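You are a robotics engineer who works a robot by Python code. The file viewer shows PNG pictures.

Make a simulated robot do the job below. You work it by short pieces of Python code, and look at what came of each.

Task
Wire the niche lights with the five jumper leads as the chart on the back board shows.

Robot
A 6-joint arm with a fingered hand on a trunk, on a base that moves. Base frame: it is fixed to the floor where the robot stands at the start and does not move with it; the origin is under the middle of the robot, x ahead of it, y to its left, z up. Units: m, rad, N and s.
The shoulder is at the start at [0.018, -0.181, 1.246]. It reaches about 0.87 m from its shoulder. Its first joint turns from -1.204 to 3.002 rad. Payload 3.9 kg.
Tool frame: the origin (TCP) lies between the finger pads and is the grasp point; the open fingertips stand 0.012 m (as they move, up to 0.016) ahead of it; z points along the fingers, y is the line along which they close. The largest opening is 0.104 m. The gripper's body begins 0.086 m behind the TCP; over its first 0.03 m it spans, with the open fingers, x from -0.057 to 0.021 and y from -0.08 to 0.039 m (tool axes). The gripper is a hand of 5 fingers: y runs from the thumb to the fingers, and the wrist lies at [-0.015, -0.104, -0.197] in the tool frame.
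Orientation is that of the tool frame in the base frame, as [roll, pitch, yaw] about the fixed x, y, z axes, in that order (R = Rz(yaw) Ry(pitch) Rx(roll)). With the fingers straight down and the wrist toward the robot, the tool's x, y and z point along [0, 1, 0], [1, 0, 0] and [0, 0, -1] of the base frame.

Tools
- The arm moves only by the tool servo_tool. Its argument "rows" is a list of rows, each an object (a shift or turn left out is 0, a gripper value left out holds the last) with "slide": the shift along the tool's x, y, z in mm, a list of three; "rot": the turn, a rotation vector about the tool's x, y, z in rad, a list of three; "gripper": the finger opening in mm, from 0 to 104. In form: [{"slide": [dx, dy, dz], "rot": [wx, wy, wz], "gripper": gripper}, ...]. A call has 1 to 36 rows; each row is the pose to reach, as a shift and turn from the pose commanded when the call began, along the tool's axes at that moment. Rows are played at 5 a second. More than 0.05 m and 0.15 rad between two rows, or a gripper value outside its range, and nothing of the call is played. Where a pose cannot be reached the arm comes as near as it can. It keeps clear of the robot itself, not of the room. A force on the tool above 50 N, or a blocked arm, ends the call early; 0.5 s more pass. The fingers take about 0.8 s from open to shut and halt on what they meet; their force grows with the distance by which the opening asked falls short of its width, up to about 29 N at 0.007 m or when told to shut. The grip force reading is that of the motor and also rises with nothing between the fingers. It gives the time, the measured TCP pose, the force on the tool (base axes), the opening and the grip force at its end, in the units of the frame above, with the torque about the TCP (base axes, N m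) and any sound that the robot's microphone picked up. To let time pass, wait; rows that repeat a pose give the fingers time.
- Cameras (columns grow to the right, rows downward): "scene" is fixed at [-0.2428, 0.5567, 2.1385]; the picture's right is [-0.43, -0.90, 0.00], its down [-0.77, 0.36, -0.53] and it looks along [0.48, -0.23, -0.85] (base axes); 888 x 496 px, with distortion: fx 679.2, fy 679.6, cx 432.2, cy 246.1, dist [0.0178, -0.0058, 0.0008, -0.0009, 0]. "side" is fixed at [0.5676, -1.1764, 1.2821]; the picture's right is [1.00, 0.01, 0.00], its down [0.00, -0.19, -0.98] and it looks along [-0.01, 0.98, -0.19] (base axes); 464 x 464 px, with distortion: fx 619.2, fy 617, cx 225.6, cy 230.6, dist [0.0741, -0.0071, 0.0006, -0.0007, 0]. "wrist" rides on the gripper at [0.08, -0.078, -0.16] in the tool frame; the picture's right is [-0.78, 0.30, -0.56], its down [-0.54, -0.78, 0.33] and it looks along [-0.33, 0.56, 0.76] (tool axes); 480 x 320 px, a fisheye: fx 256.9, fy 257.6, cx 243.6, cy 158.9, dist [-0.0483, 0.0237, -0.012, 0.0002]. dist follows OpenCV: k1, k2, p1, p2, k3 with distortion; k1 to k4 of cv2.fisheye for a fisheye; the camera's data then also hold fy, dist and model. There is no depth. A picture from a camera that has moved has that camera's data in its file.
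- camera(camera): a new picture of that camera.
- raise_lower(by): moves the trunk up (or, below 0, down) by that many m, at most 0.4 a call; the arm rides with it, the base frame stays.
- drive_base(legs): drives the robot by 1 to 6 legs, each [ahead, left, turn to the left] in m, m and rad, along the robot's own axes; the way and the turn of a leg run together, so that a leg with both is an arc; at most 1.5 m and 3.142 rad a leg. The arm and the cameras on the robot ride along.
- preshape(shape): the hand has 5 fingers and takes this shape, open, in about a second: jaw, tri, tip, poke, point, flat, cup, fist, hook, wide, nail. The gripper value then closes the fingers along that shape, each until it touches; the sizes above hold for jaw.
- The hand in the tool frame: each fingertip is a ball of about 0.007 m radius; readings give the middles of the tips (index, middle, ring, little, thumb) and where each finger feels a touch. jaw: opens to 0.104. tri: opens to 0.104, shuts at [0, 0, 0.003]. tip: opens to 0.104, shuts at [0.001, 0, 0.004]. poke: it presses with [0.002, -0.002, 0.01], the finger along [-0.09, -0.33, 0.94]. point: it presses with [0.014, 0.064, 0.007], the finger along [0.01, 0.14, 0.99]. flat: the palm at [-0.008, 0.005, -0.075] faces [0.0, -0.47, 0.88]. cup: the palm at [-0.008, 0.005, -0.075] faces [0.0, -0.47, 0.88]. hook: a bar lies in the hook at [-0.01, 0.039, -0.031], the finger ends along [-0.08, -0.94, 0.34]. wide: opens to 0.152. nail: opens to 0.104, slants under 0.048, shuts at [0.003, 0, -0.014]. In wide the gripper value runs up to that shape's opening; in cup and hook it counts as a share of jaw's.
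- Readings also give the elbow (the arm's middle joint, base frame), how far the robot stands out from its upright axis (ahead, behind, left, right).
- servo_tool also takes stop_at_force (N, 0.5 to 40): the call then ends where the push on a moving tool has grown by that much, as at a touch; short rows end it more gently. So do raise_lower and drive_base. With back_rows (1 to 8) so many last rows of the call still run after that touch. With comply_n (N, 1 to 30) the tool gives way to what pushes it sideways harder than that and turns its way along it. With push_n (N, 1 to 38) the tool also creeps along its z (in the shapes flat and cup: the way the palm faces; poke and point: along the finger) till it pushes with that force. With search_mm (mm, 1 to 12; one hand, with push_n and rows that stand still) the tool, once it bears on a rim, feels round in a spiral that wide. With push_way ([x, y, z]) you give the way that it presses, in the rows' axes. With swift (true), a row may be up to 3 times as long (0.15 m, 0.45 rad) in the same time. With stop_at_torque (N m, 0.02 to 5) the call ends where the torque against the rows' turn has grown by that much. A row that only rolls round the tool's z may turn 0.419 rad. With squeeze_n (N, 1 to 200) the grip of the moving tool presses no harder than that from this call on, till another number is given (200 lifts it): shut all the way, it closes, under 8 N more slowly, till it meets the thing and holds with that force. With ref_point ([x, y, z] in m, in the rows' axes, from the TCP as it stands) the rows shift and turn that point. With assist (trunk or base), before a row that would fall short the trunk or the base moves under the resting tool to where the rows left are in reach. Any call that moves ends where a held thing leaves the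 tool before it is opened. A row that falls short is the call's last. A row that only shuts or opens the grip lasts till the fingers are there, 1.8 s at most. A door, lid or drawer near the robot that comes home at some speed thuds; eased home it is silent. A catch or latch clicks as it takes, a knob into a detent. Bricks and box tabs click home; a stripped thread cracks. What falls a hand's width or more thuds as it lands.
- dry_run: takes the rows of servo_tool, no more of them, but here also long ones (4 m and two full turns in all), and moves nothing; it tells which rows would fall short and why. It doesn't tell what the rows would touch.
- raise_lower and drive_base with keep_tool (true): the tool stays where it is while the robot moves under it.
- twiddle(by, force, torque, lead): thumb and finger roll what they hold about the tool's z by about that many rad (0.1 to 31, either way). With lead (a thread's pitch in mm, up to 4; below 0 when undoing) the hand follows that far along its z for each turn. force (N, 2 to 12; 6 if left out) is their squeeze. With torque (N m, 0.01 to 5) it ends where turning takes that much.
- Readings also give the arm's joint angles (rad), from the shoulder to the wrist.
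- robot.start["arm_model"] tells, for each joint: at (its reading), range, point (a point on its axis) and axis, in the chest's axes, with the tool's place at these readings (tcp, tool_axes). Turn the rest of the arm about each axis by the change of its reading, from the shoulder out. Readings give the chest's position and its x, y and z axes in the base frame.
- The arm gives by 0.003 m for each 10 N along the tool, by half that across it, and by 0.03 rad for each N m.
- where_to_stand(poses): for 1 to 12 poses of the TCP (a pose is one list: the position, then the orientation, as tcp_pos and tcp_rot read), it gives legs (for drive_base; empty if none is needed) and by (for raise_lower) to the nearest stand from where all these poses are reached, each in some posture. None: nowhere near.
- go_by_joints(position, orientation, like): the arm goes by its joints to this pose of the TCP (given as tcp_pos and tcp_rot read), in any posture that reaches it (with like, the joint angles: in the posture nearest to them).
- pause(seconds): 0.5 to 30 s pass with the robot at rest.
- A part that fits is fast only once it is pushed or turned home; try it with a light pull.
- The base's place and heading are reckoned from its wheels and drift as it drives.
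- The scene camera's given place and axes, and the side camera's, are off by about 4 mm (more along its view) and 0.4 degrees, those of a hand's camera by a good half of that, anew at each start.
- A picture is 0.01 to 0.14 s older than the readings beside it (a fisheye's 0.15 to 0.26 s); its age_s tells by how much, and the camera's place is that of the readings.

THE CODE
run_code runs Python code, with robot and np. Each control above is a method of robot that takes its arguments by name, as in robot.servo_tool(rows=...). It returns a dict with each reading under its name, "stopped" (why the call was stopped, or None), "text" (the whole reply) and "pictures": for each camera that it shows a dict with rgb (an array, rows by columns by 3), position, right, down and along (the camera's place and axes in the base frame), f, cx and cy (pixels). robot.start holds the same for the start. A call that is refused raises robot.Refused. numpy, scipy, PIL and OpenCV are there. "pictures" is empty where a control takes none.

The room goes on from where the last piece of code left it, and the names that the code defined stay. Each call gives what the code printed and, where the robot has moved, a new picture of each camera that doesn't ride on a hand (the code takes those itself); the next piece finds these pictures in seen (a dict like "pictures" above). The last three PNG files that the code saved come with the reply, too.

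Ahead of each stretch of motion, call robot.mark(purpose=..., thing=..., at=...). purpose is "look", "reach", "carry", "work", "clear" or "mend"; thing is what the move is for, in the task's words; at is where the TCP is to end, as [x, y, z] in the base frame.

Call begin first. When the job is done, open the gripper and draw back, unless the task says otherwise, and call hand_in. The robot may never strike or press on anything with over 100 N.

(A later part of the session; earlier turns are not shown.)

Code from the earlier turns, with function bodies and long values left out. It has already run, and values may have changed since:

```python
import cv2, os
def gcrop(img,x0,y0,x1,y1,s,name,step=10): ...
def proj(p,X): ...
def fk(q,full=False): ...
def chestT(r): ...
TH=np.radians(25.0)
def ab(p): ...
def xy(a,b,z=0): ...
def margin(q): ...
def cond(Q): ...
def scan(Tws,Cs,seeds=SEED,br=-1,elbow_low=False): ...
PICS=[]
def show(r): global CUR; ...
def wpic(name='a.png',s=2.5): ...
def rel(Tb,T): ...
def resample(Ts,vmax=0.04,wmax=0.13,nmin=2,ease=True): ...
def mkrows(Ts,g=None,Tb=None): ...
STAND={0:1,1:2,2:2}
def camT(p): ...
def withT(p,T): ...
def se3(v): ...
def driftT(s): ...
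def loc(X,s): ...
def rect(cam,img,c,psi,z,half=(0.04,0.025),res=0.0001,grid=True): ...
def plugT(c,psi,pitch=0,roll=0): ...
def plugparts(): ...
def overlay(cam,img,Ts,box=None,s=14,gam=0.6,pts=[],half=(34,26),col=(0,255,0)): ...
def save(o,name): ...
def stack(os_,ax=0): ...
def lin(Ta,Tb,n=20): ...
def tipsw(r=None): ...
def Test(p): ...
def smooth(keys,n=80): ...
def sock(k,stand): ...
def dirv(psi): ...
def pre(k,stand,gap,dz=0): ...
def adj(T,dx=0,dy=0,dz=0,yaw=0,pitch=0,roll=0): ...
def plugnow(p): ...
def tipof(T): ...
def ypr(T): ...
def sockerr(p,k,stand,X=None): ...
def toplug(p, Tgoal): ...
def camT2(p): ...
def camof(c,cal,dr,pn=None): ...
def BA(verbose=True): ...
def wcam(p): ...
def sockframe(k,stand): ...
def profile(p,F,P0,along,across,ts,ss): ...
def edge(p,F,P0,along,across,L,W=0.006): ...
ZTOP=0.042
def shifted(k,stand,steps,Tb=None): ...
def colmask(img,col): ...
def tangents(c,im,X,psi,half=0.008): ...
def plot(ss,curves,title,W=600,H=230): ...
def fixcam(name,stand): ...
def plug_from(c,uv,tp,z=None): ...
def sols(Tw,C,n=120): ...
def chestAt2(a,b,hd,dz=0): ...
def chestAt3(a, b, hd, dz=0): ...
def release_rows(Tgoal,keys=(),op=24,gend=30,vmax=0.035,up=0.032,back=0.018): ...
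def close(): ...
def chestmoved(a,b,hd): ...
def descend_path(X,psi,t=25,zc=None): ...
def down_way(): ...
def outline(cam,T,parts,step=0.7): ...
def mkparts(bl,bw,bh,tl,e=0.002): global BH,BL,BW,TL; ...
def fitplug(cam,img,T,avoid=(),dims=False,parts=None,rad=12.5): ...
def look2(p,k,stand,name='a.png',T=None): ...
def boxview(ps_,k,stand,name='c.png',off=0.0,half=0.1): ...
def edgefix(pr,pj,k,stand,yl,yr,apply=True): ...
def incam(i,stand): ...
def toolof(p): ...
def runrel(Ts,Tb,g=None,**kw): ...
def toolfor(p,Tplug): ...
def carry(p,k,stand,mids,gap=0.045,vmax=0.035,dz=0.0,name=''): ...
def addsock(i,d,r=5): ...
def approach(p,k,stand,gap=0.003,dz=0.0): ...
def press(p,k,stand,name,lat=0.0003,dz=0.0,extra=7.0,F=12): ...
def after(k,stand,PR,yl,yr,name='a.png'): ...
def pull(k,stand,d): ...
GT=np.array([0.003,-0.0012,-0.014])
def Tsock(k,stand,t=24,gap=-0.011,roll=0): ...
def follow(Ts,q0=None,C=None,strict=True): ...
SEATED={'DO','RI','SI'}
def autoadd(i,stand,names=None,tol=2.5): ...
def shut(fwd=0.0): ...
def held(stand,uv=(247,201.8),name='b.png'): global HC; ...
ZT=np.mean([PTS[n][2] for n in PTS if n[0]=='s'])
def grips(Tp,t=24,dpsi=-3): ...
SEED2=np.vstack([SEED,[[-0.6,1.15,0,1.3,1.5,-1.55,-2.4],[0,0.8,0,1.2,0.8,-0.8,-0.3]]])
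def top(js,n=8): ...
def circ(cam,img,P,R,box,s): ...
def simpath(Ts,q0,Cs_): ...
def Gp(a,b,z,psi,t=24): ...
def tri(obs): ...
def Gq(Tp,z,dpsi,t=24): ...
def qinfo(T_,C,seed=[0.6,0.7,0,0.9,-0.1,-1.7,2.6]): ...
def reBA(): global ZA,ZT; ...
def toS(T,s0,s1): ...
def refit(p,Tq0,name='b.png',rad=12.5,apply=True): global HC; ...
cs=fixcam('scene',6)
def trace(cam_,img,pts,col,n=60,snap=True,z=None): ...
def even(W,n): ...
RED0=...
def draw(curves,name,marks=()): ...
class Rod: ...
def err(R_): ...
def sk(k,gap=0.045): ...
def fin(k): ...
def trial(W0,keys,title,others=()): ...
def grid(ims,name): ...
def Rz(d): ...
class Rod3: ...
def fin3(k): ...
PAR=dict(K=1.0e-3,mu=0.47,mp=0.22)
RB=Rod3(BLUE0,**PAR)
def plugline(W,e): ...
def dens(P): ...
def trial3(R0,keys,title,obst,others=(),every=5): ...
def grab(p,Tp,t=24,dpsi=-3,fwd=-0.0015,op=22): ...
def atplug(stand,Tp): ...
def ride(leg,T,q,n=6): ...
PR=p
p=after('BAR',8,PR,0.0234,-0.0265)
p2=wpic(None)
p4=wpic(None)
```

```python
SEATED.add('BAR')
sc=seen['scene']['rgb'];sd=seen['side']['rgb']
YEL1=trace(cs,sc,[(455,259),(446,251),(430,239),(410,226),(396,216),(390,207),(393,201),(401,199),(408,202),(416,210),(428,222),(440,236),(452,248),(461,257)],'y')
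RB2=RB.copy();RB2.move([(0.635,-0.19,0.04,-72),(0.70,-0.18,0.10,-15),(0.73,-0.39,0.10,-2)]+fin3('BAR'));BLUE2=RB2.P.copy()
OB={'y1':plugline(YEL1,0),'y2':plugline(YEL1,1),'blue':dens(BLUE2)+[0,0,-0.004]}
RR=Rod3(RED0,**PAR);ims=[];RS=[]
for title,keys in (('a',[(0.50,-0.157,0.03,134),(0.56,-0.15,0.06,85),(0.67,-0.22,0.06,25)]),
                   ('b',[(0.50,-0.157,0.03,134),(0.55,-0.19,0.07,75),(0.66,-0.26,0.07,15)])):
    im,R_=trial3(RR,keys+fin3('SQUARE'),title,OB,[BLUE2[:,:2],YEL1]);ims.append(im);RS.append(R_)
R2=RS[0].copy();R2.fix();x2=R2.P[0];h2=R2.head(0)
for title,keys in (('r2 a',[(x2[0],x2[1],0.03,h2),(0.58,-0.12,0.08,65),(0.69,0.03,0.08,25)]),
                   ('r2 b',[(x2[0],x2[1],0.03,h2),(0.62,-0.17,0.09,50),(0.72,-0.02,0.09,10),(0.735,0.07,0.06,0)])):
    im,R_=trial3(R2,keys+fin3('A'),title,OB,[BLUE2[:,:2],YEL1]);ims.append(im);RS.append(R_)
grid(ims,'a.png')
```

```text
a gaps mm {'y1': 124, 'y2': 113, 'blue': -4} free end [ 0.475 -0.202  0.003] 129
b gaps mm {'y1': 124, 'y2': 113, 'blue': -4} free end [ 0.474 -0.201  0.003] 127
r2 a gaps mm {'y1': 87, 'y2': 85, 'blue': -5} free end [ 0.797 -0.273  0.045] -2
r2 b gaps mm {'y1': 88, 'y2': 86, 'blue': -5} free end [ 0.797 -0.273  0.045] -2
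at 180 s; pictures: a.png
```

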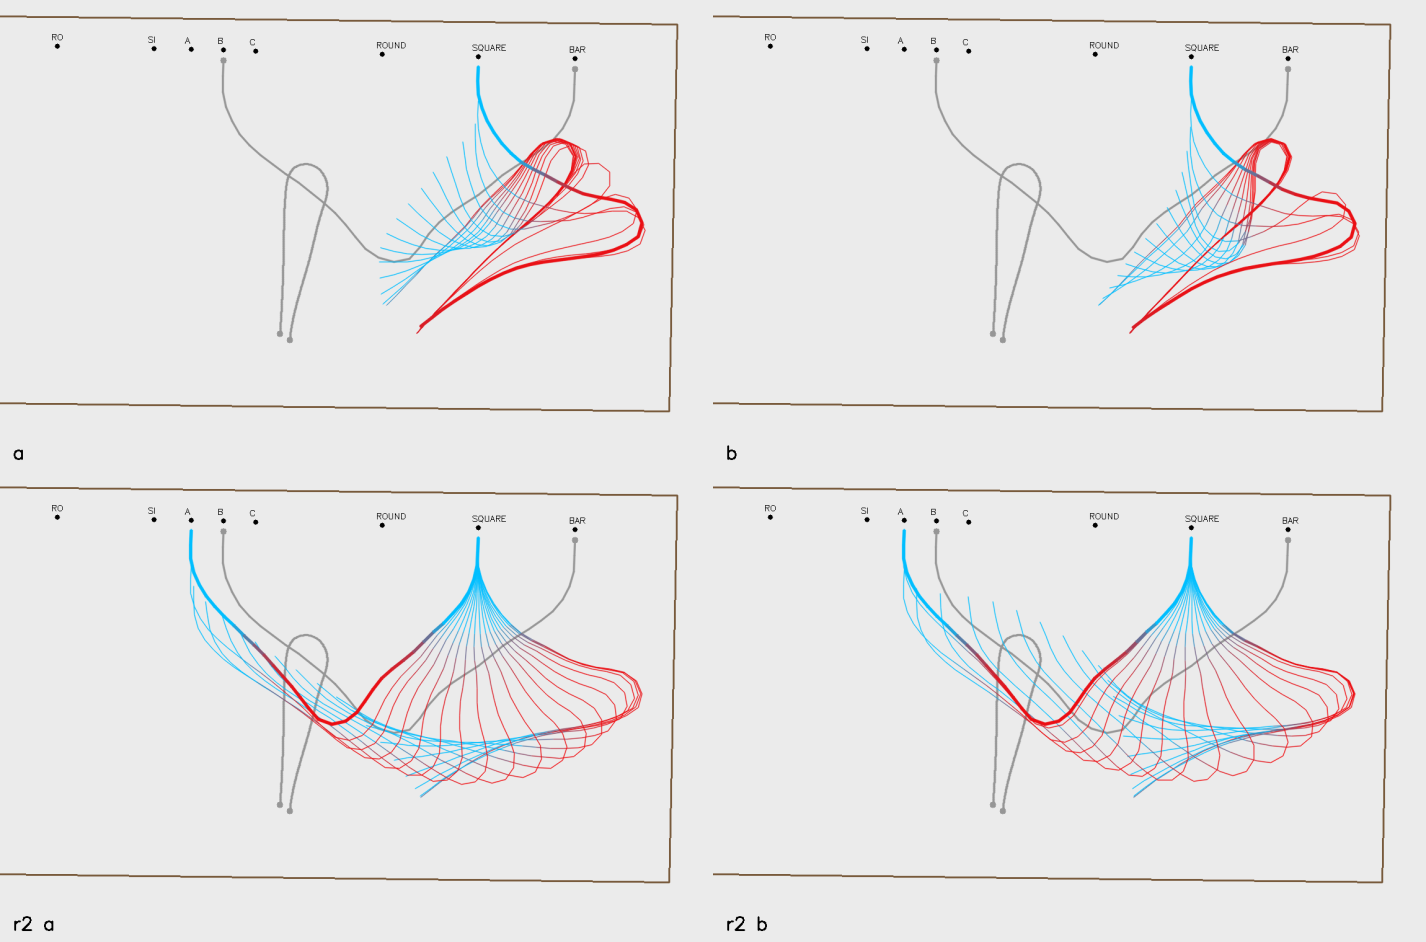

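```python
cs8=fixcam('scene',8)
X_,ps_=plug_from(cs8,(477,212),(478.5,219));Tr1=fitplug(cs8,sc,plugT(X_,ps_));print(ab(Tr1[:3,3]),ypr(Tr1))
H=Gq(Tr1,0.04,-3)
keys=[Gp(0.72,-0.37,0.93,42),Gp(0.60,-0.27,0.925,100)]
path,rows=release_rows(H,keys,op=24,gend=22,up=0.034,back=0.02,vmax=0.04)
Qs=follow(path,strict=False);print(len(rows));print(Qs[::2].round(2))
print(qinfo(Gq(Tr1,0.005,-3),chestT(CUR),Qs[-1]))
print(robot.dry_run(rows=rows)['text'][:300])
```

```text
fit [ 0.43 -0.75  1.33] -0.2466
[ 0.4991 -0.1695  0.8441] [164.5  -0.    0. ]
follow: n 25 err 0.0688 margin 0.07 cond 0.001 self 0.086 room 0.096 maxstep 1.16 q_end [-1.08  2.17  0.    2.08  1.78  0.37  0.21]
25
[[ 0.71  0.46  0.    0.71 -0.39 -1.26  2.05]
 [ 0.65  0.48  0.    0.85 -0.35 -1.35  2.02]
 [ 0.47  0.53  0.    1.2  -0.24 -1.47  1.92]
 [ 0.23  0.62  0.    1.53 -0.09 -1.46  1.82]
 [ 0.02  0.73  0.    1.76  0.06 -1.37  1.77]
 [-0.18  0.86  0.    1.91  0.18 -1.22  1.75]
 [-0.37  1.03  0.    2.01  0.26 -1.    1.76]
 [-0.63  1.31  0.    2.05  0.21 -0.7   1.94]
 [-0.78  1.46  0.    2.06  0.17 -0.41  1.92]
 [-0.83  1.5   0.    2.02  0.1  -0.25  1.85]
 [-0.91  1.59  0.    1.96 -0.07 -0.05  1.91]
 [-1.03  1.73  0.    2.04  0.33  0.06  1.4 ]
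 [-1.08  2.17  0.    2.08  1.78  0.37  0.21]]
NO m0.00 j4 2.00
would fall short: row 15, 16, 17, 18, 19, 20, 21, 22 (row 15: the arm can't take that pose from this posture; short by 0.007 m and 0.052 rad; another posture of the arm reaches the last pose; with assist the robot looks for a place from which the rows are in reach)
fingertips at the last pose, as no
at 180 s; pictures: scene, side
```

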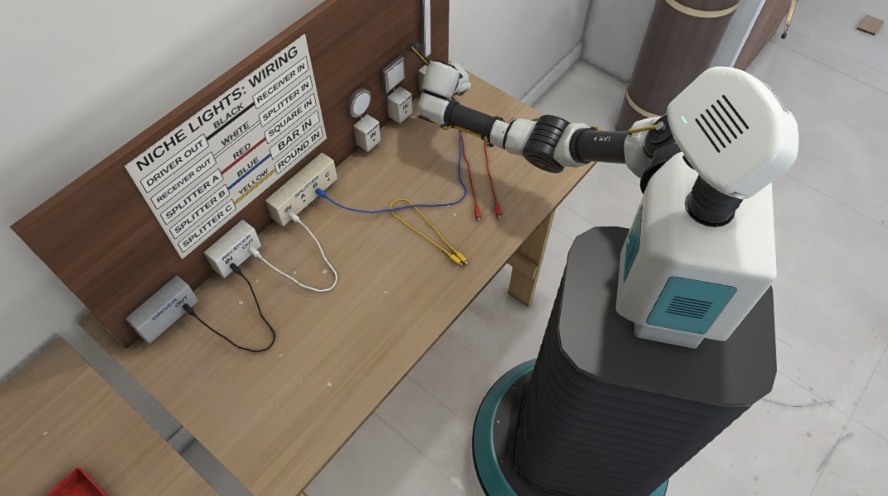

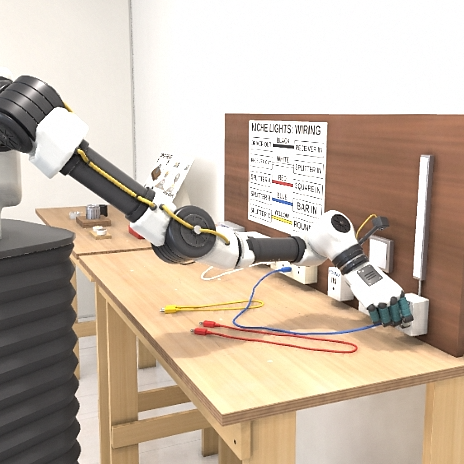

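```python
C=chestT(CUR);x0=CUR['robot x, y, heading'];print(ab([x0[0],x0[1],0]),np.degrees(x0[2]-TH))
qa=sols(H,C);qg=sols(Gq(Tr1,0.005,-3),C)
def desc(T): 
    g=(T@np.r_[GT,1])[:3];y=T[:3,1];return (ab(g)-[0,0,ZT]).round(3).tolist(),round(np.degrees(np.arctan2(y[1],y[0]))+90-25),'roll',round(np.degrees(np.arcsin(y[2]))),'t',round(np.degrees(np.arctan2(T[2,0],-T[2,2])))
qH=[q for q in qa if q[5]<0 and margin(q)>0][0]
q0=Qs[4]
for f in np.linspace(0,1,9):
    q=q0+(qH-q0)*f;print(desc(C@fk(q)),cond(q[None]).round(3))
# map of the conditioning over places and headings
for hd_ in (30,60,80,100,120,137):
    Tws=np.array([Gp(a,b,ZT+0.06,hd_+25) for a in (0.68,0.62,0.56,0.5) for b in (-0.05,-0.1,-0.15,-0.2,-0.25,-0.3)])
    S_,Q_=scan(Tws,C[None],SEED2[[0,1,6]],-1);print(hd_);print(S_.reshape(4,6).round(2))
```

```text
[ 0.0522 -0.0722  0.    ] 25.420285971512445
     [-1.08  2.17  0.    2.08  1.78  0.37  0.21] margin 0.07 self [0.173] room [0.113] cond [0.036]
     [-0.3   0.94  0.    2.07  1.27 -0.9   0.04] margin 0.44 self [0.147] room [0.113] cond [0.062]
     [-0.24  0.94  0.    1.65 -1.54  0.9   2.68] margin 0.32 self [0.147] room [0.113] cond [0.075]
     [-1.15  2.29  0.    1.67 -2.03 -0.51 -2.09] margin 0.0 self [0.163] room [0.113] cond [0.064]
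     [-0.27  0.81  0.    1.98  1.23 -0.96 -0.07] margin 0.53 self [0.124] room [0.078] cond [0.077]
     [-0.22  0.84  0.    1.56 -1.59  0.92  2.59] margin 0.41 self [0.129] room [0.078] cond [0.087]
([0.757, -0.391, 0.087], 3, 'roll', 0, 't', 24) [0.094]
([0.747, -0.375, 0.068], 19, 'roll', -3, 't', 19) [0.097]
([0.732, -0.354, 0.054], 35, 'roll', -6, 't', 16) [0.097]
([0.711, -0.327, 0.044], 53, 'roll', -8, 't', 15) [0.095]
([0.682, -0.297, 0.037], 70, 'roll', -9, 't', 15) [0.09]
([0.646, -0.265, 0.033], 88, 'roll', -9, 't', 17) [0.084]
([0.604, -0.233, 0.032], 105, 'roll', -8, 't', 19) [0.077]
([0.554, -0.2, 0.034], 122, 'roll', -5, 't', 21) [0.07]
([0.499, -0.169, 0.04], 136, 'roll', 0, 't', 24) [0.062]
30
[[-0.51 -0.45 -0.21  0.09  0.32  0.54]
 [-0.8  -0.77 -0.41 -0.02  0.27  0.56]
 [-9.   -0.8  -0.71 -0.22  0.21  0.4 ]
 [-9.   -9.   -0.8  -0.56  0.08  0.25]]
60
[[-0.45 -0.13  0.18  0.4   0.66  0.74]
 [-0.73 -0.34  0.09  0.38  0.52  0.51]
 [-0.8  -0.65 -0.09  0.34  0.35 -9.  ]
 [-9.   -0.8  -0.45  0.21  0.21 -9.  ]]
80
[[-0.14  0.17  0.39  0.64  0.75  0.71]
 [-0.34  0.08  0.37  0.53  0.55  0.23]
 [-0.65 -0.1   0.32  0.35  0.22 -9.  ]
 [-0.8  -0.46  0.21  0.21 -9.   -9.  ]]
100
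[[ 0.14  0.38  0.59  0.82  0.81  0.65]
 [ 0.06  0.34  0.59  0.59  0.57  0.2 ]
 [-0.1   0.28  0.39  0.4  -9.   -9.  ]
 [-0.43  0.19  0.23  0.18 -9.   -9.  ]]
120
[[ 0.34  0.52  0.71  0.84  0.75  0.64]
 [ 0.28  0.52  0.71  0.73  0.64  0.48]
 [ 0.21  0.49  0.48  0.5   0.03 -9.  ]
 [ 0.11  0.3   0.29  0.01 -9.   -9.  ]]
137
[[ 0.45  0.6   0.61  0.62  0.62  0.53]
 [ 0.39  0.58  0.69  0.76  0.69  0.59]
 [ 0.34  0.61  0.61  0.64  0.45  0.29]
 [ 0.28  0.39  0.39  0.28 -9.   -9.  ]]
at 180 s; pictures: none, as the robot has not moved
```

```python
keys=[Gp(0.725,-0.365,ZT+0.09,25+25),Gp(0.675,-0.28,ZT+0.085,25+72),Gp(0.59,-0.22,ZT+0.07,25+110)]
path,rows=release_rows(H,keys,op=24,gend=22,up=0.034,back=0.02,vmax=0.04)
Qs=follow(path);print(len(rows))
d=robot.dry_run(rows=rows);print(d['text'][:100]);assert 'every row' in d['text']
robot.mark(purpose="clear",thing="blue lead's plug in BAR IN",at=[float(x) for x in path[5][:3,3]])
robot.mark(purpose="reach",thing="red lead's first plug",at=[float(x) for x in Gq(Tr1,0.009,-3)[:3,3]])
r=robot.servo_tool(rows=rows,squeeze_n=14);show(r)
p=wpic('a.png');i=len(PICS)-1;autoadd(i,8,tol=4)
cam=wcam(p);Tp=fitplug(cam,p['rgb'],Tr1,proj(cam,tipsw()[[0,4]]),rad=13);print(ab(Tp[:3,3]),ypr(Tp))
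save(overlay(cam,p['rgb'],[Tp],s=12,half=(36,30),gam=.9),'b.png')
```

```text
follow: n 25 err 0.0 margin 0.44 cond 0.051 self 0.086 room 0.096 maxstep 0.19 q_end [-0.3   0.94  0.    2.07  1.27 -0.9   0.04]
25
every row is in reach
fingertips at the last pose, as now bent (base frame): [[0.526, 0.065, 0.877],
t 186.6 stop None | abz [ 0.4974 -0.1698  0.8637] F abz [-0.6  0.6 -0.4] open 0.0215 gf 0.0 
   q [-0.314, 0.949, 0.0, 2.08, 1.269, -0.892, 0.04] base [0.0776, -0.0435, 0.88]
    ["joints allow a turn about the tool's z of: [1.571, -1.396]"]
pic 69
69 [('A', [2.9, 0.2], 'ok'), ('C', [2.3, -0.0], 'ok'), ('ROUND', [1.4, -0.3], 'ok')]
fit [ 1.65 -4.55  0.11] -0.2076
[ 0.5008 -0.165   0.8441] [164.7  -0.    0. ]
at 187 s; pictures: scene, side, a.png, b.png
```

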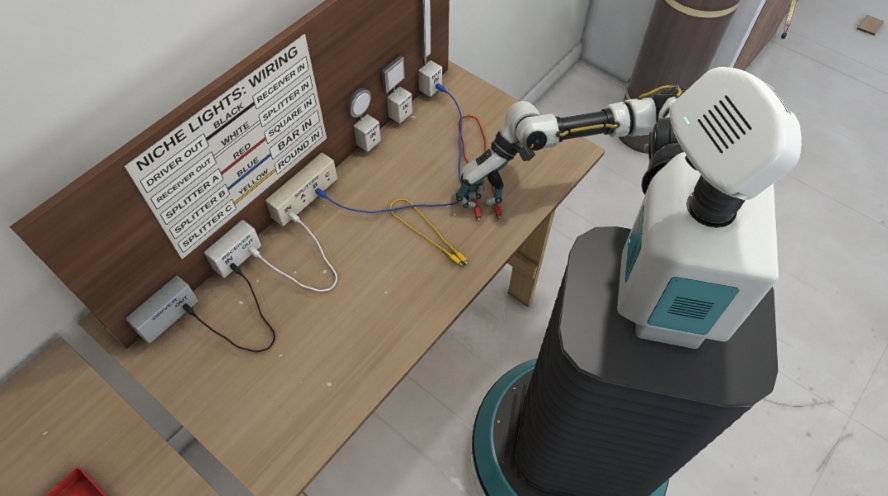

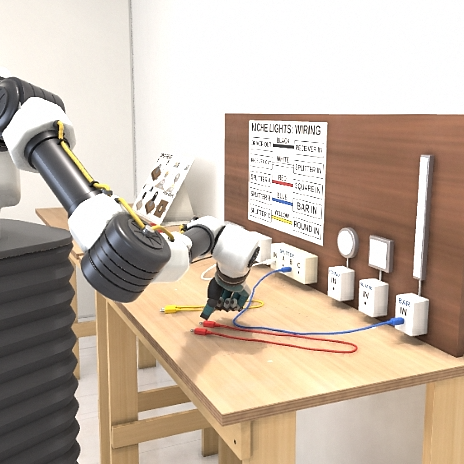

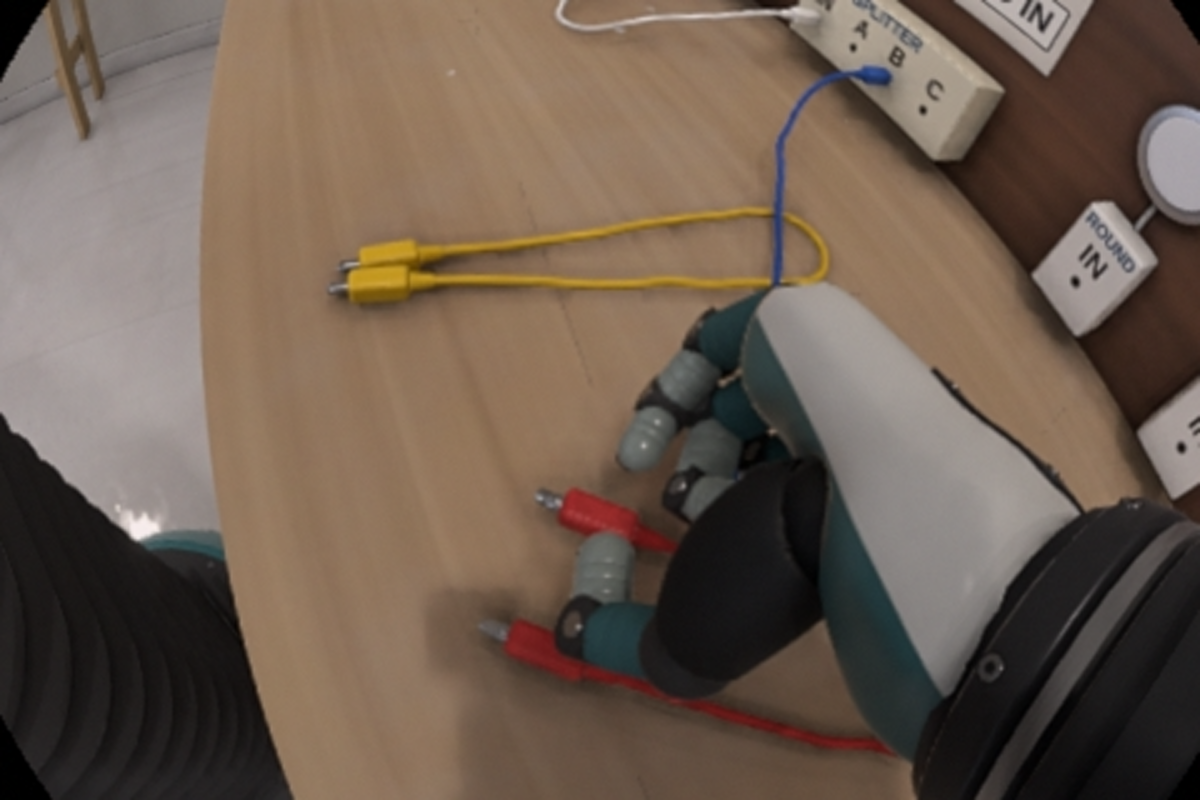

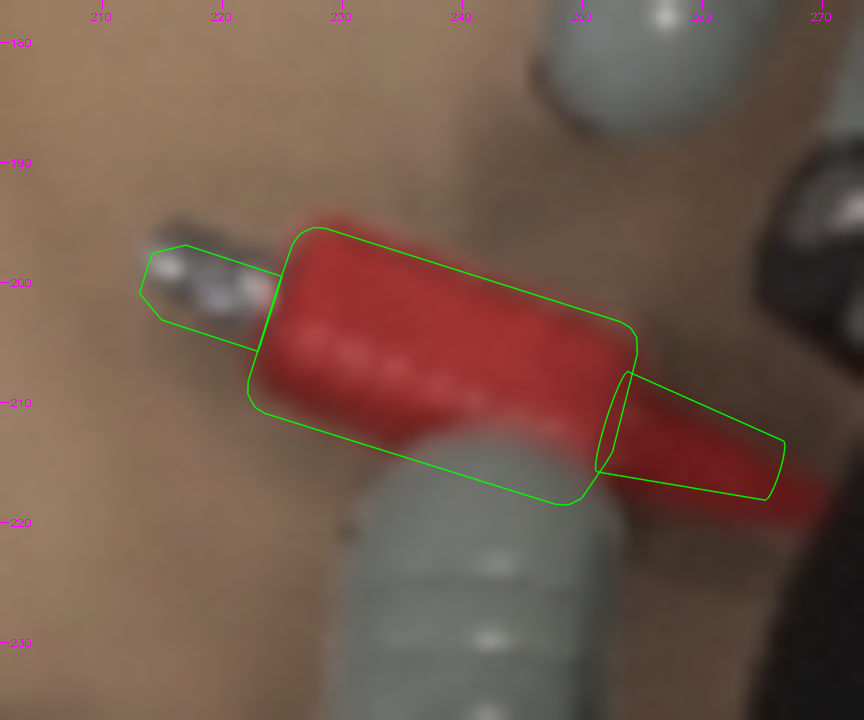

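```python
Tp=adj(Tp,-0.3,-0.7,0,-2)
r=grab(p,Tp,dpsi=-2,fwd=-0.0015,op=22)
p,Tq=atplug(8,Tp)
```

```text
follow: n 8 err 0.0 margin 0.47 cond 0.068 self 0.118 room 0.077 maxstep 0.06 q_end [-0.24  0.78  0.    1.97  1.2  -0.99 -0.07]
t 188.9 stop stopped in row 7: the force on the tool changed by as much as was asked; the commanded pose now lies on the row's line, as far along as the tool got | abz [ 0.5006 -0.1619  0.8334] F abz [ 0.  -0.2  0.8] open 0.0223 gf 0.0 
   q [-0.244, 0.78, 0.0, 1.998, 1.189, -1.0, -0.038] base [0.0776, -0.0435, 0.88]
    ['touch: [-, -, -, -, [-0.0022, -0.0211, -0.0071]]', "joints allow a turn about the tool's z of: [1.745, -1.396]", "stopped in row 7: the force on the tool changed by as much as was asked; the commanded pose now lies on the row's line, as far along as the tool got"]
tips over table [0.0091 0.0097]
pic 70
70 [('C', [1.4, 0.2], 'ok'), ('ROUND', [0.4, 0.0], 'ok'), ('s6', [3.3, -0.9], 'ok')]
fit [ 0.92  2.11 -2.94] -0.2249
plug px [245.8055 204.8064] yaw in hand -4.3
at 189 s; pictures: scene, side, a.png
```

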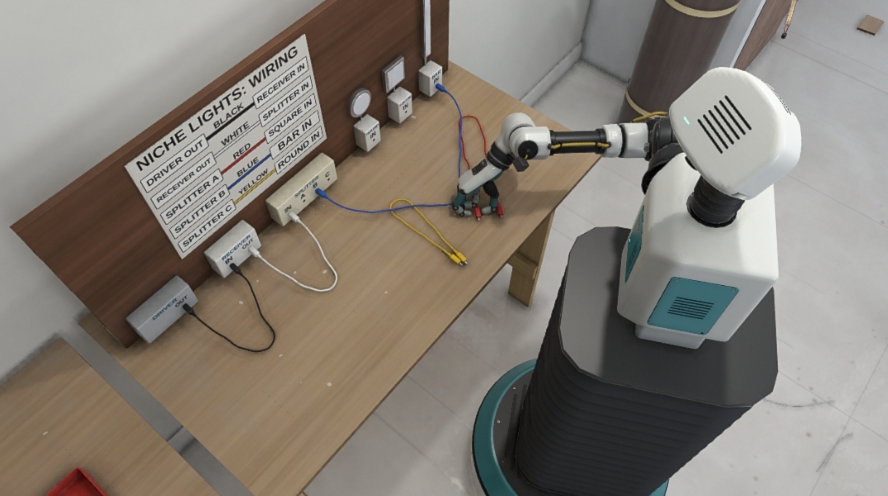

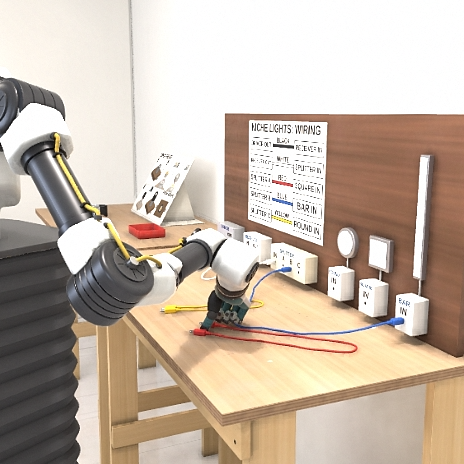

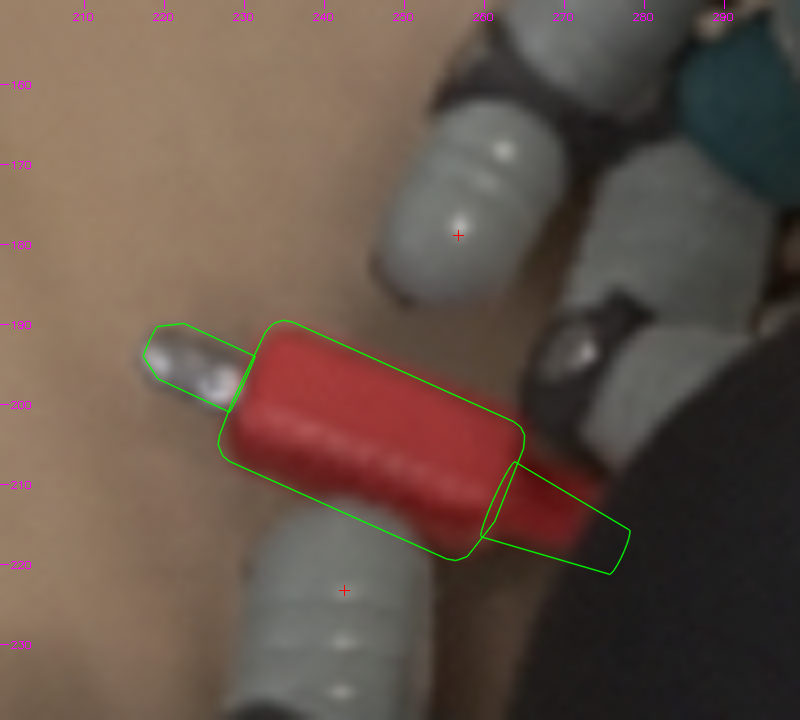

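```python
r=shut(0.0)
p=held(8,uv=(246,202))
mids=[plugT(xy(0.565,-0.165,0.895),25+105),plugT(xy(0.635,-0.205,0.905),25+70),plugT(xy(0.695,-0.255,0.90),25+30)]
def carrypath(p,k,stand,mids,gap=0.045,vmax=0.035,Pg=None):
    Tb=toolof(p);Tg=toolfor(p,pre(k,stand,gap,0) if Pg is None else Pg);k1=Tb.copy();k1[2,3]+=0.022;k0=Tb.copy();k0[2,3]+=0.008
    return [k0]+resample(smooth([k0,k1]+[toolfor(p,m) for m in mids]+[Tg]),vmax=vmax)
path=carrypath(p,'SQUARE',8,mids,0.04)
Qs=follow(path+[toolfor(p,pre('SQUARE',8,g,0)) for g in (0.03,0.01,-0.009,-0.02)],strict=False);print(Qs[::2].round(2))
im,R_=trial3(RR,[(0.50,-0.157,0.03,134),(0.565,-0.155,0.056,105),(0.635,-0.195,0.066,70),(0.695,-0.245,0.06,30)]+fin3('SQUARE'),'r1',OB,[BLUE2[:,:2],YEL1]);save(im,'a.png')
```

```text
t 191.3 stop None | abz [ 0.5015 -0.1626  0.8326] F abz [1.1 0.4 2.9] open 0.0087 gf 6.2 
   q [-0.243, 0.782, 0.0, 1.993, 1.192, -0.997, -0.044] base [0.0776, -0.0435, 0.88]
    ['mean force: [0.37, 0.13, 3.76]', 'touch: [[0.0009, 0.006, -0.011], -, -, -, [0.0017, -0.0078, -0.0124]]', "joints allow a turn about the tool's z of: [1.745, -1.396]"]
[0.0042, 0.0098, -0.0136] [0.0022, -0.0124, -0.0159] tips over table [0.0082 0.0096]
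pic 71
71 [('C', [1.5, 0.6], 'ok'), ('ROUND', [0.6, 0.4], 'ok'), ('s6', [3.5, -0.8], 'ok')]
axis over table by the pinch 0.0048
fit [-0.65 -0.11  0.25] -0.213
plug px [246.8941 202.1448] yaw in hand 3.5 in tool [ 0.0026 -0.0014 -0.0105]
follow: n 26 err 0.0 margin 0.4 cond 0.04 self 0.036 room 0.081 maxstep 0.2 q_end [ 0.89  0.26  0.    0.47 -0.6  -1.28  2.2 ]
[[-0.25  0.82  0.    2.    1.22 -0.98 -0.04]
 [-0.31  0.89  0.    2.1   1.1  -0.88  0.24]
 [-0.27  0.79  0.    2.11  0.83 -0.93  0.54]
 [-0.21  0.69  0.    2.09  0.58 -1.    0.79]
 [-0.15  0.61  0.    2.05  0.37 -1.09  1.  ]
 [-0.06  0.53  0.    1.97  0.17 -1.18  1.18]
 [ 0.03  0.44  0.    1.88 -0.01 -1.28  1.34]
 [ 0.12  0.38  0.    1.76 -0.18 -1.36  1.51]
 [ 0.24  0.33  0.    1.59 -0.32 -1.44  1.68]
 [ 0.39  0.28  0.    1.36 -0.44 -1.49  1.87]
 [ 0.55  0.26  0.    1.09 -0.52 -1.52  2.07]
 [ 0.62  0.26  0.    0.95 -0.54 -1.49  2.12]
 [ 0.81  0.26  0.    0.62 -0.58 -1.34  2.17]]
r1 gaps mm {'y1': 124, 'y2': 113, 'blue': -6} free end [ 0.496 -0.222  0.003] 128
at 191 s; pictures: scene, side, b.png, a.png
```

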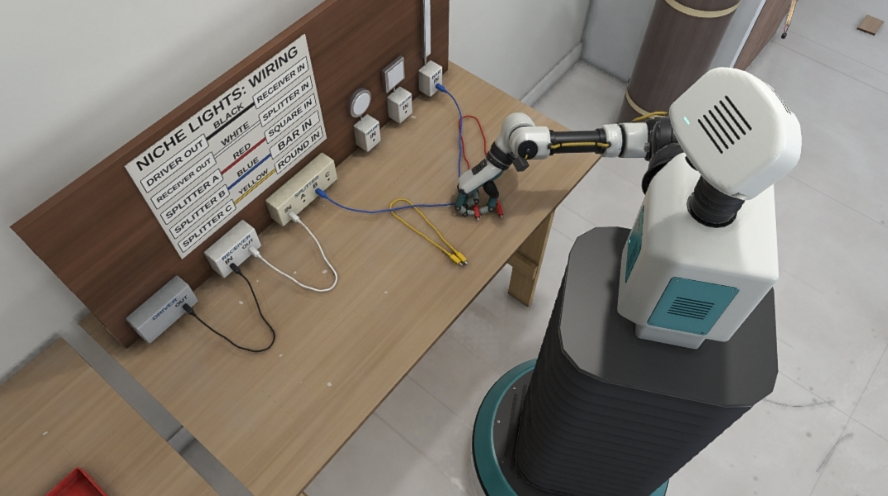

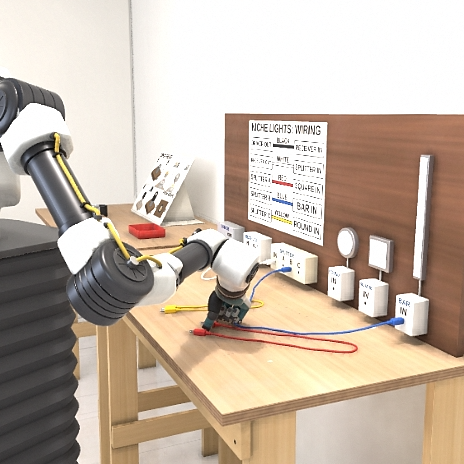

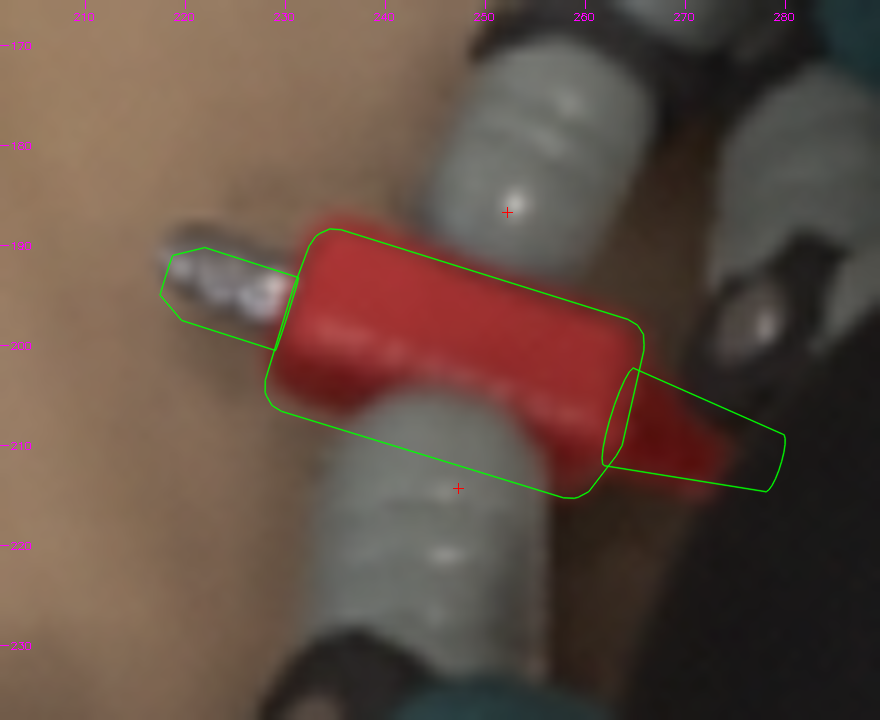

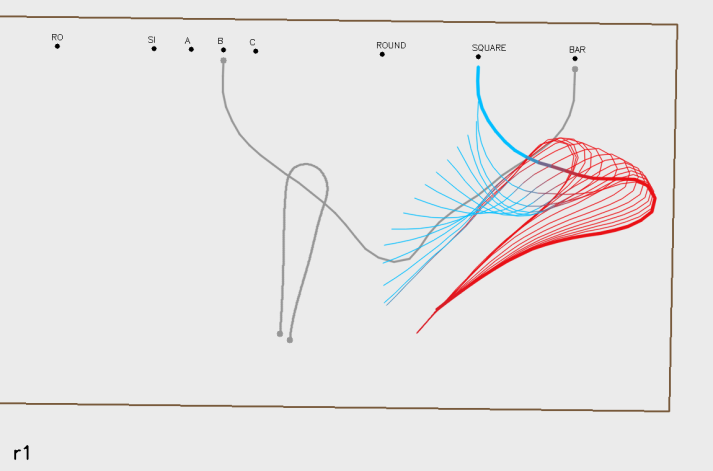

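```python
Tb=toolof(p);d=robot.dry_run(rows=mkrows(path,None,Tb));print(d['text'][:100]);assert 'every row' in d['text']
r=carry(p,'SQUARE',8,mids,gap=0.04,name="red lead's first plug")
p=wpic('a.png');PR=p;i=len(PICS)-1;autoadd(i,8,tol=3.5)
cam=wcam(p);print((proj(cam,sock('SQUARE',8)[0])*2.5).round(0))
sockerr(p,'SQUARE',8);look2(p,'SQUARE',8,'b.png')
```

```text
every row is in reach
fingertips at the last pose, as now bent (base frame): [[0.798, 0.05, 0.887], 
follow: n 22 err 0.0 margin 0.4 cond 0.066 self 0.036 room 0.081 maxstep 0.2 q_end [ 0.58  0.26  0.    1.02 -0.53 -1.52  2.11]
t 196.3 stop None | abz [ 0.7466 -0.2814  0.8703] F abz [0.4 0.2 0.4] open 0.0069 gf 6.5 
   q [0.572, 0.251, 0.0, 1.047, -0.536, -1.538, 2.107] base [0.0776, -0.0435, 0.88]
    ['touch: [[0.0017, 0.0049, -0.0118], -, -, -, [0.0021, -0.0071, -0.0135]]', "joints allow a turn about the tool's z of: [1.047, -4.189]"]
pic 72
72 []
[410. 435.]
socket from tip: ahead 41.4 left 0.1 up 1.9 mm; plug ypr [24.  -0.2  0. ] want 24.2
at 196 s; pictures: scene, side, a.png, b.png
```

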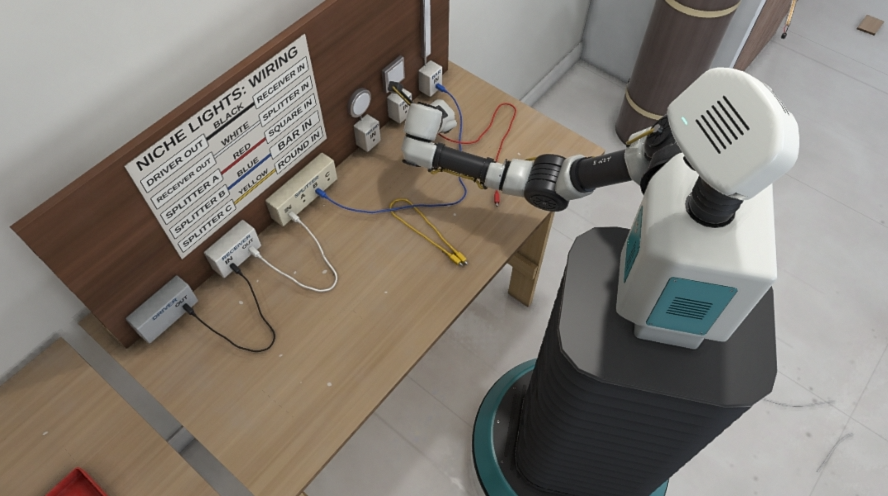

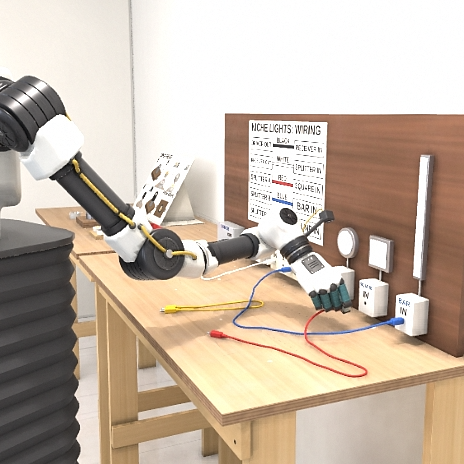

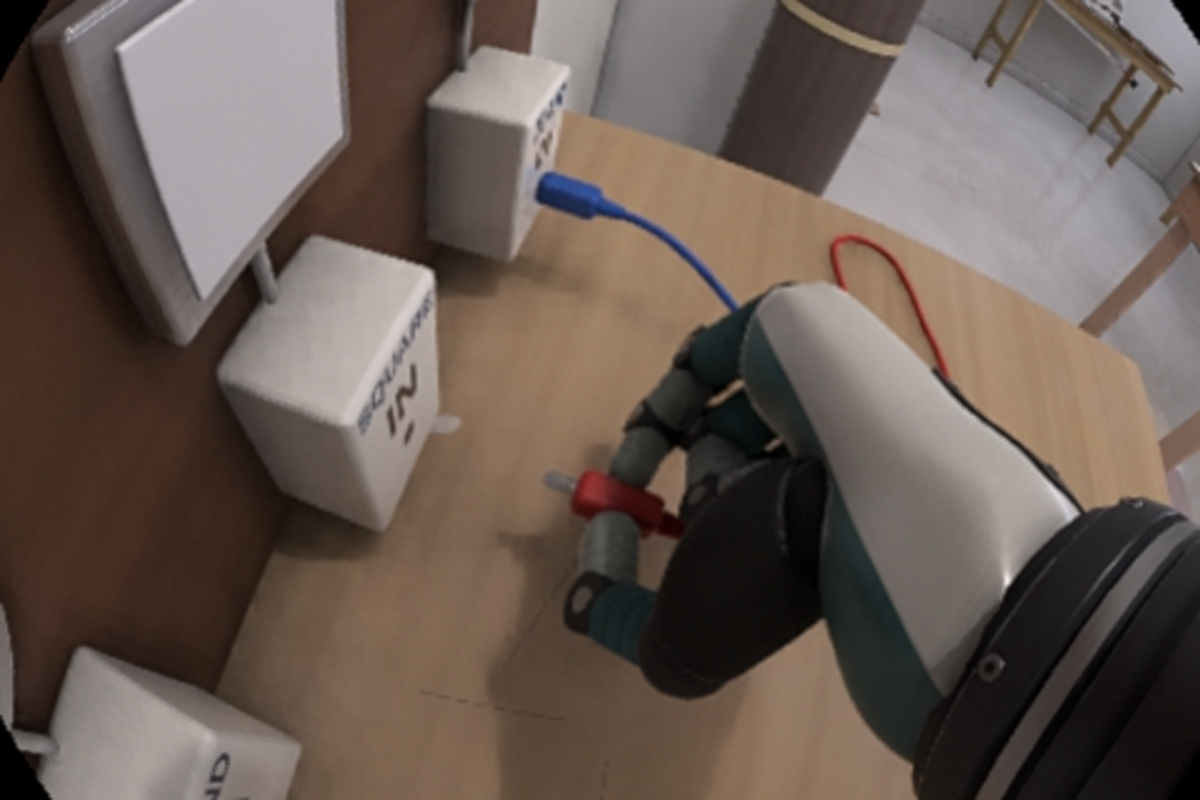

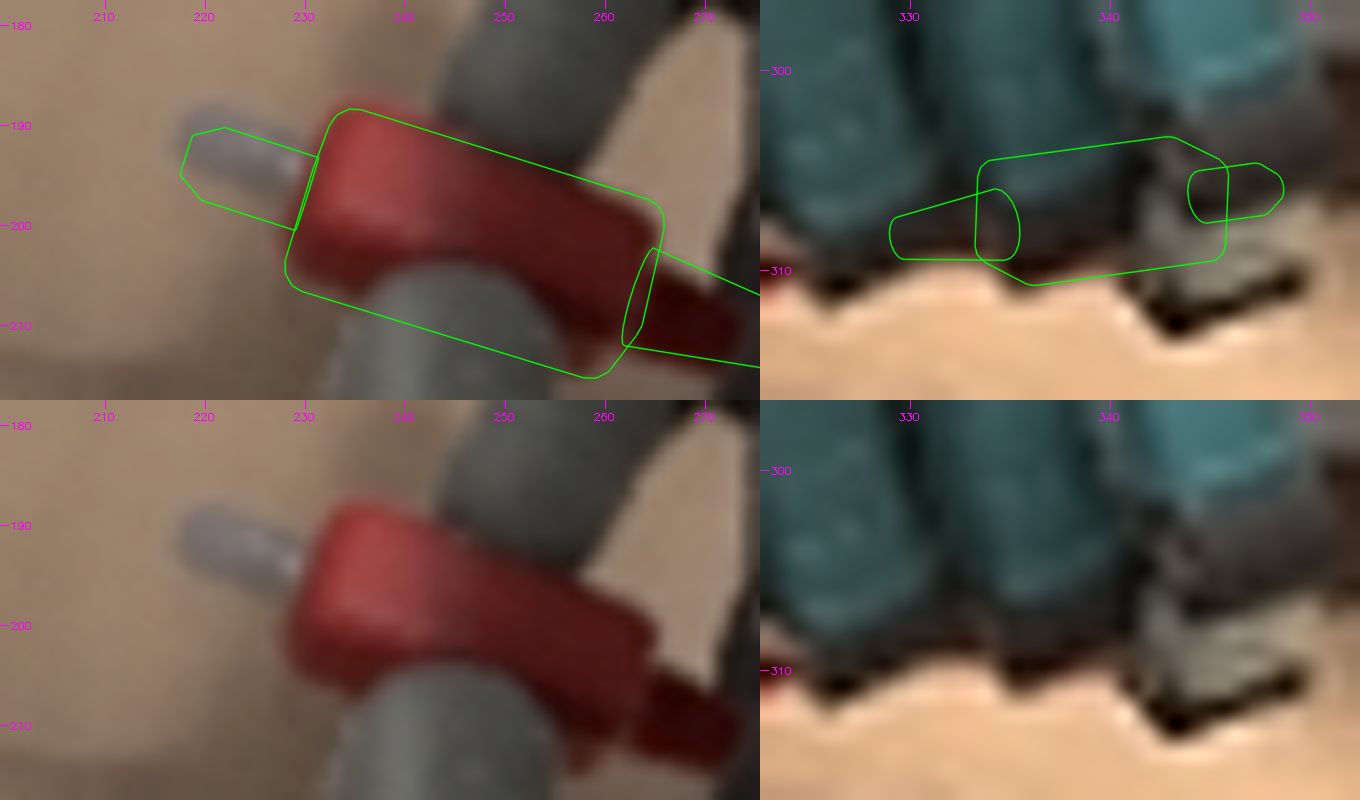

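```python
addsock(72,{'SQUARE':(409,433)},3)
reBA();cam=wcam(p);print((proj(cam,sock('SQUARE',8)[0])*2.5).round(1))
Tq=refit(p,adj(plugnow(p),0.3,-0.6,0,-3));sockerr(p,'SQUARE',8)
F=sockframe('SQUARE',8);EG=[y+edge(p,F,[0.021,y,ZTOP],[1,0,0],[0,1,0],0.012) for y in (0.024,-0.026)];print(EG)
boxview([PR],'SQUARE',8,half=0.06)
```

```text
SQUARE [163.08 172.9 ] 
table z 0.8383 socket z 0.8831
[407.7 432.3]
fit [ 0.32  0.33 -0.65] -0.2103
plug px [246.1457 201.5288] yaw in hand -0.7 in tool [ 0.0032 -0.0011 -0.01  ]
socket from tip: ahead 41.8 left 2.1 up 2.0 mm; plug ypr [19.8 -0.2  0. ] want 23.7
[np.float64(0.023710007914284945), np.float64(-0.02600703825725762)]
at 196 s; pictures: b.png, c.png
```

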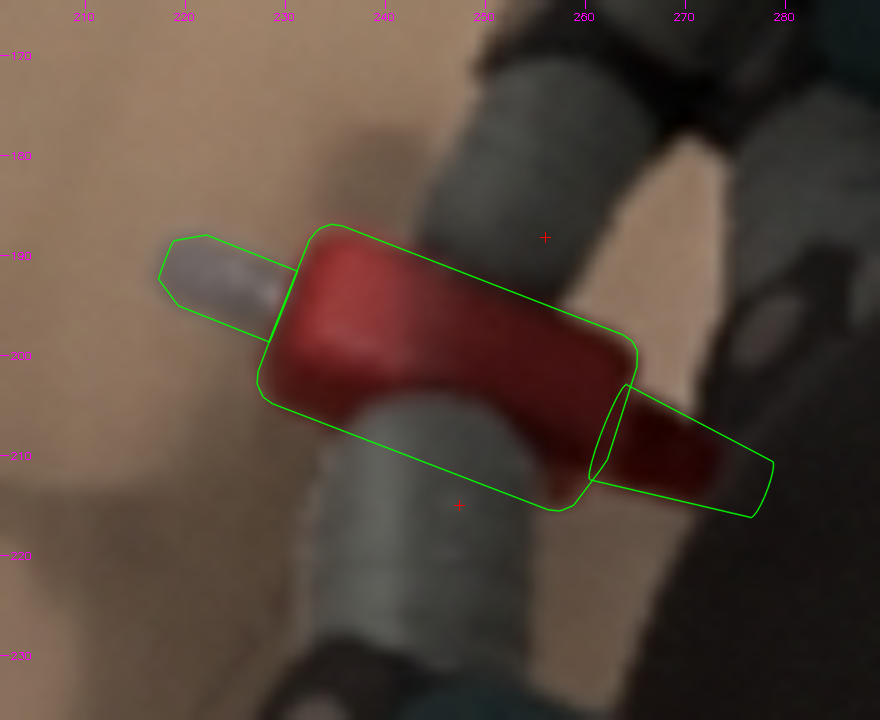

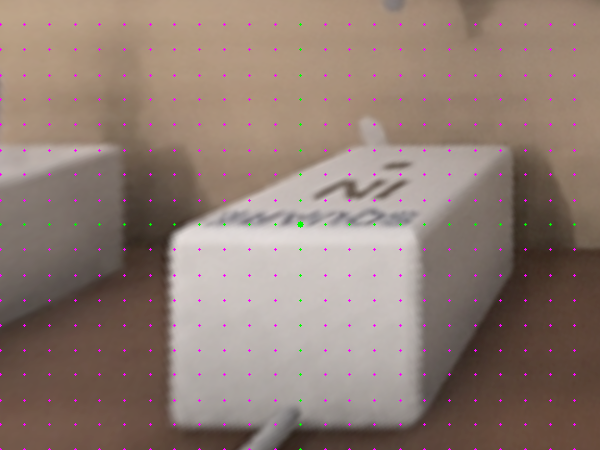

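```python
r=approach(p,'SQUARE',8,gap=0.004)
p=after('SQUARE',8,PR,*EG)
```

```text
follow: n 5 err 0.0 margin 0.51 cond 0.074 self 0.041 room 0.11 maxstep 0.06 q_end [ 0.7   0.27  0.    0.82 -0.53 -1.38  2.08]
t 198.6 stop None | abz [ 0.7837 -0.2816  0.8735] F abz [ 0.2 -0.3 -0.1] open 0.0069 gf 6.4 
   q [0.684, 0.265, 0.0, 0.862, -0.538, -1.408, 2.075] base [0.0776, -0.0435, 0.88]
    ['touch: [[0.0021, 0.0052, -0.0127], -, -, -, [0.0021, -0.0071, -0.0135]]', "joints allow a turn about the tool's z of: [0.524, -3.316]"]
pic 73
edges [[23.71, -26.01], [23.23, -26.44]] camera really: left 0.49 up 0.05 mm
socket from tip: ahead 5.3 left -0.5 up -1.5 mm; plug ypr [23.5  0.1  0.1] want 23.7
at 199 s; pictures: scene, side, a.png
```

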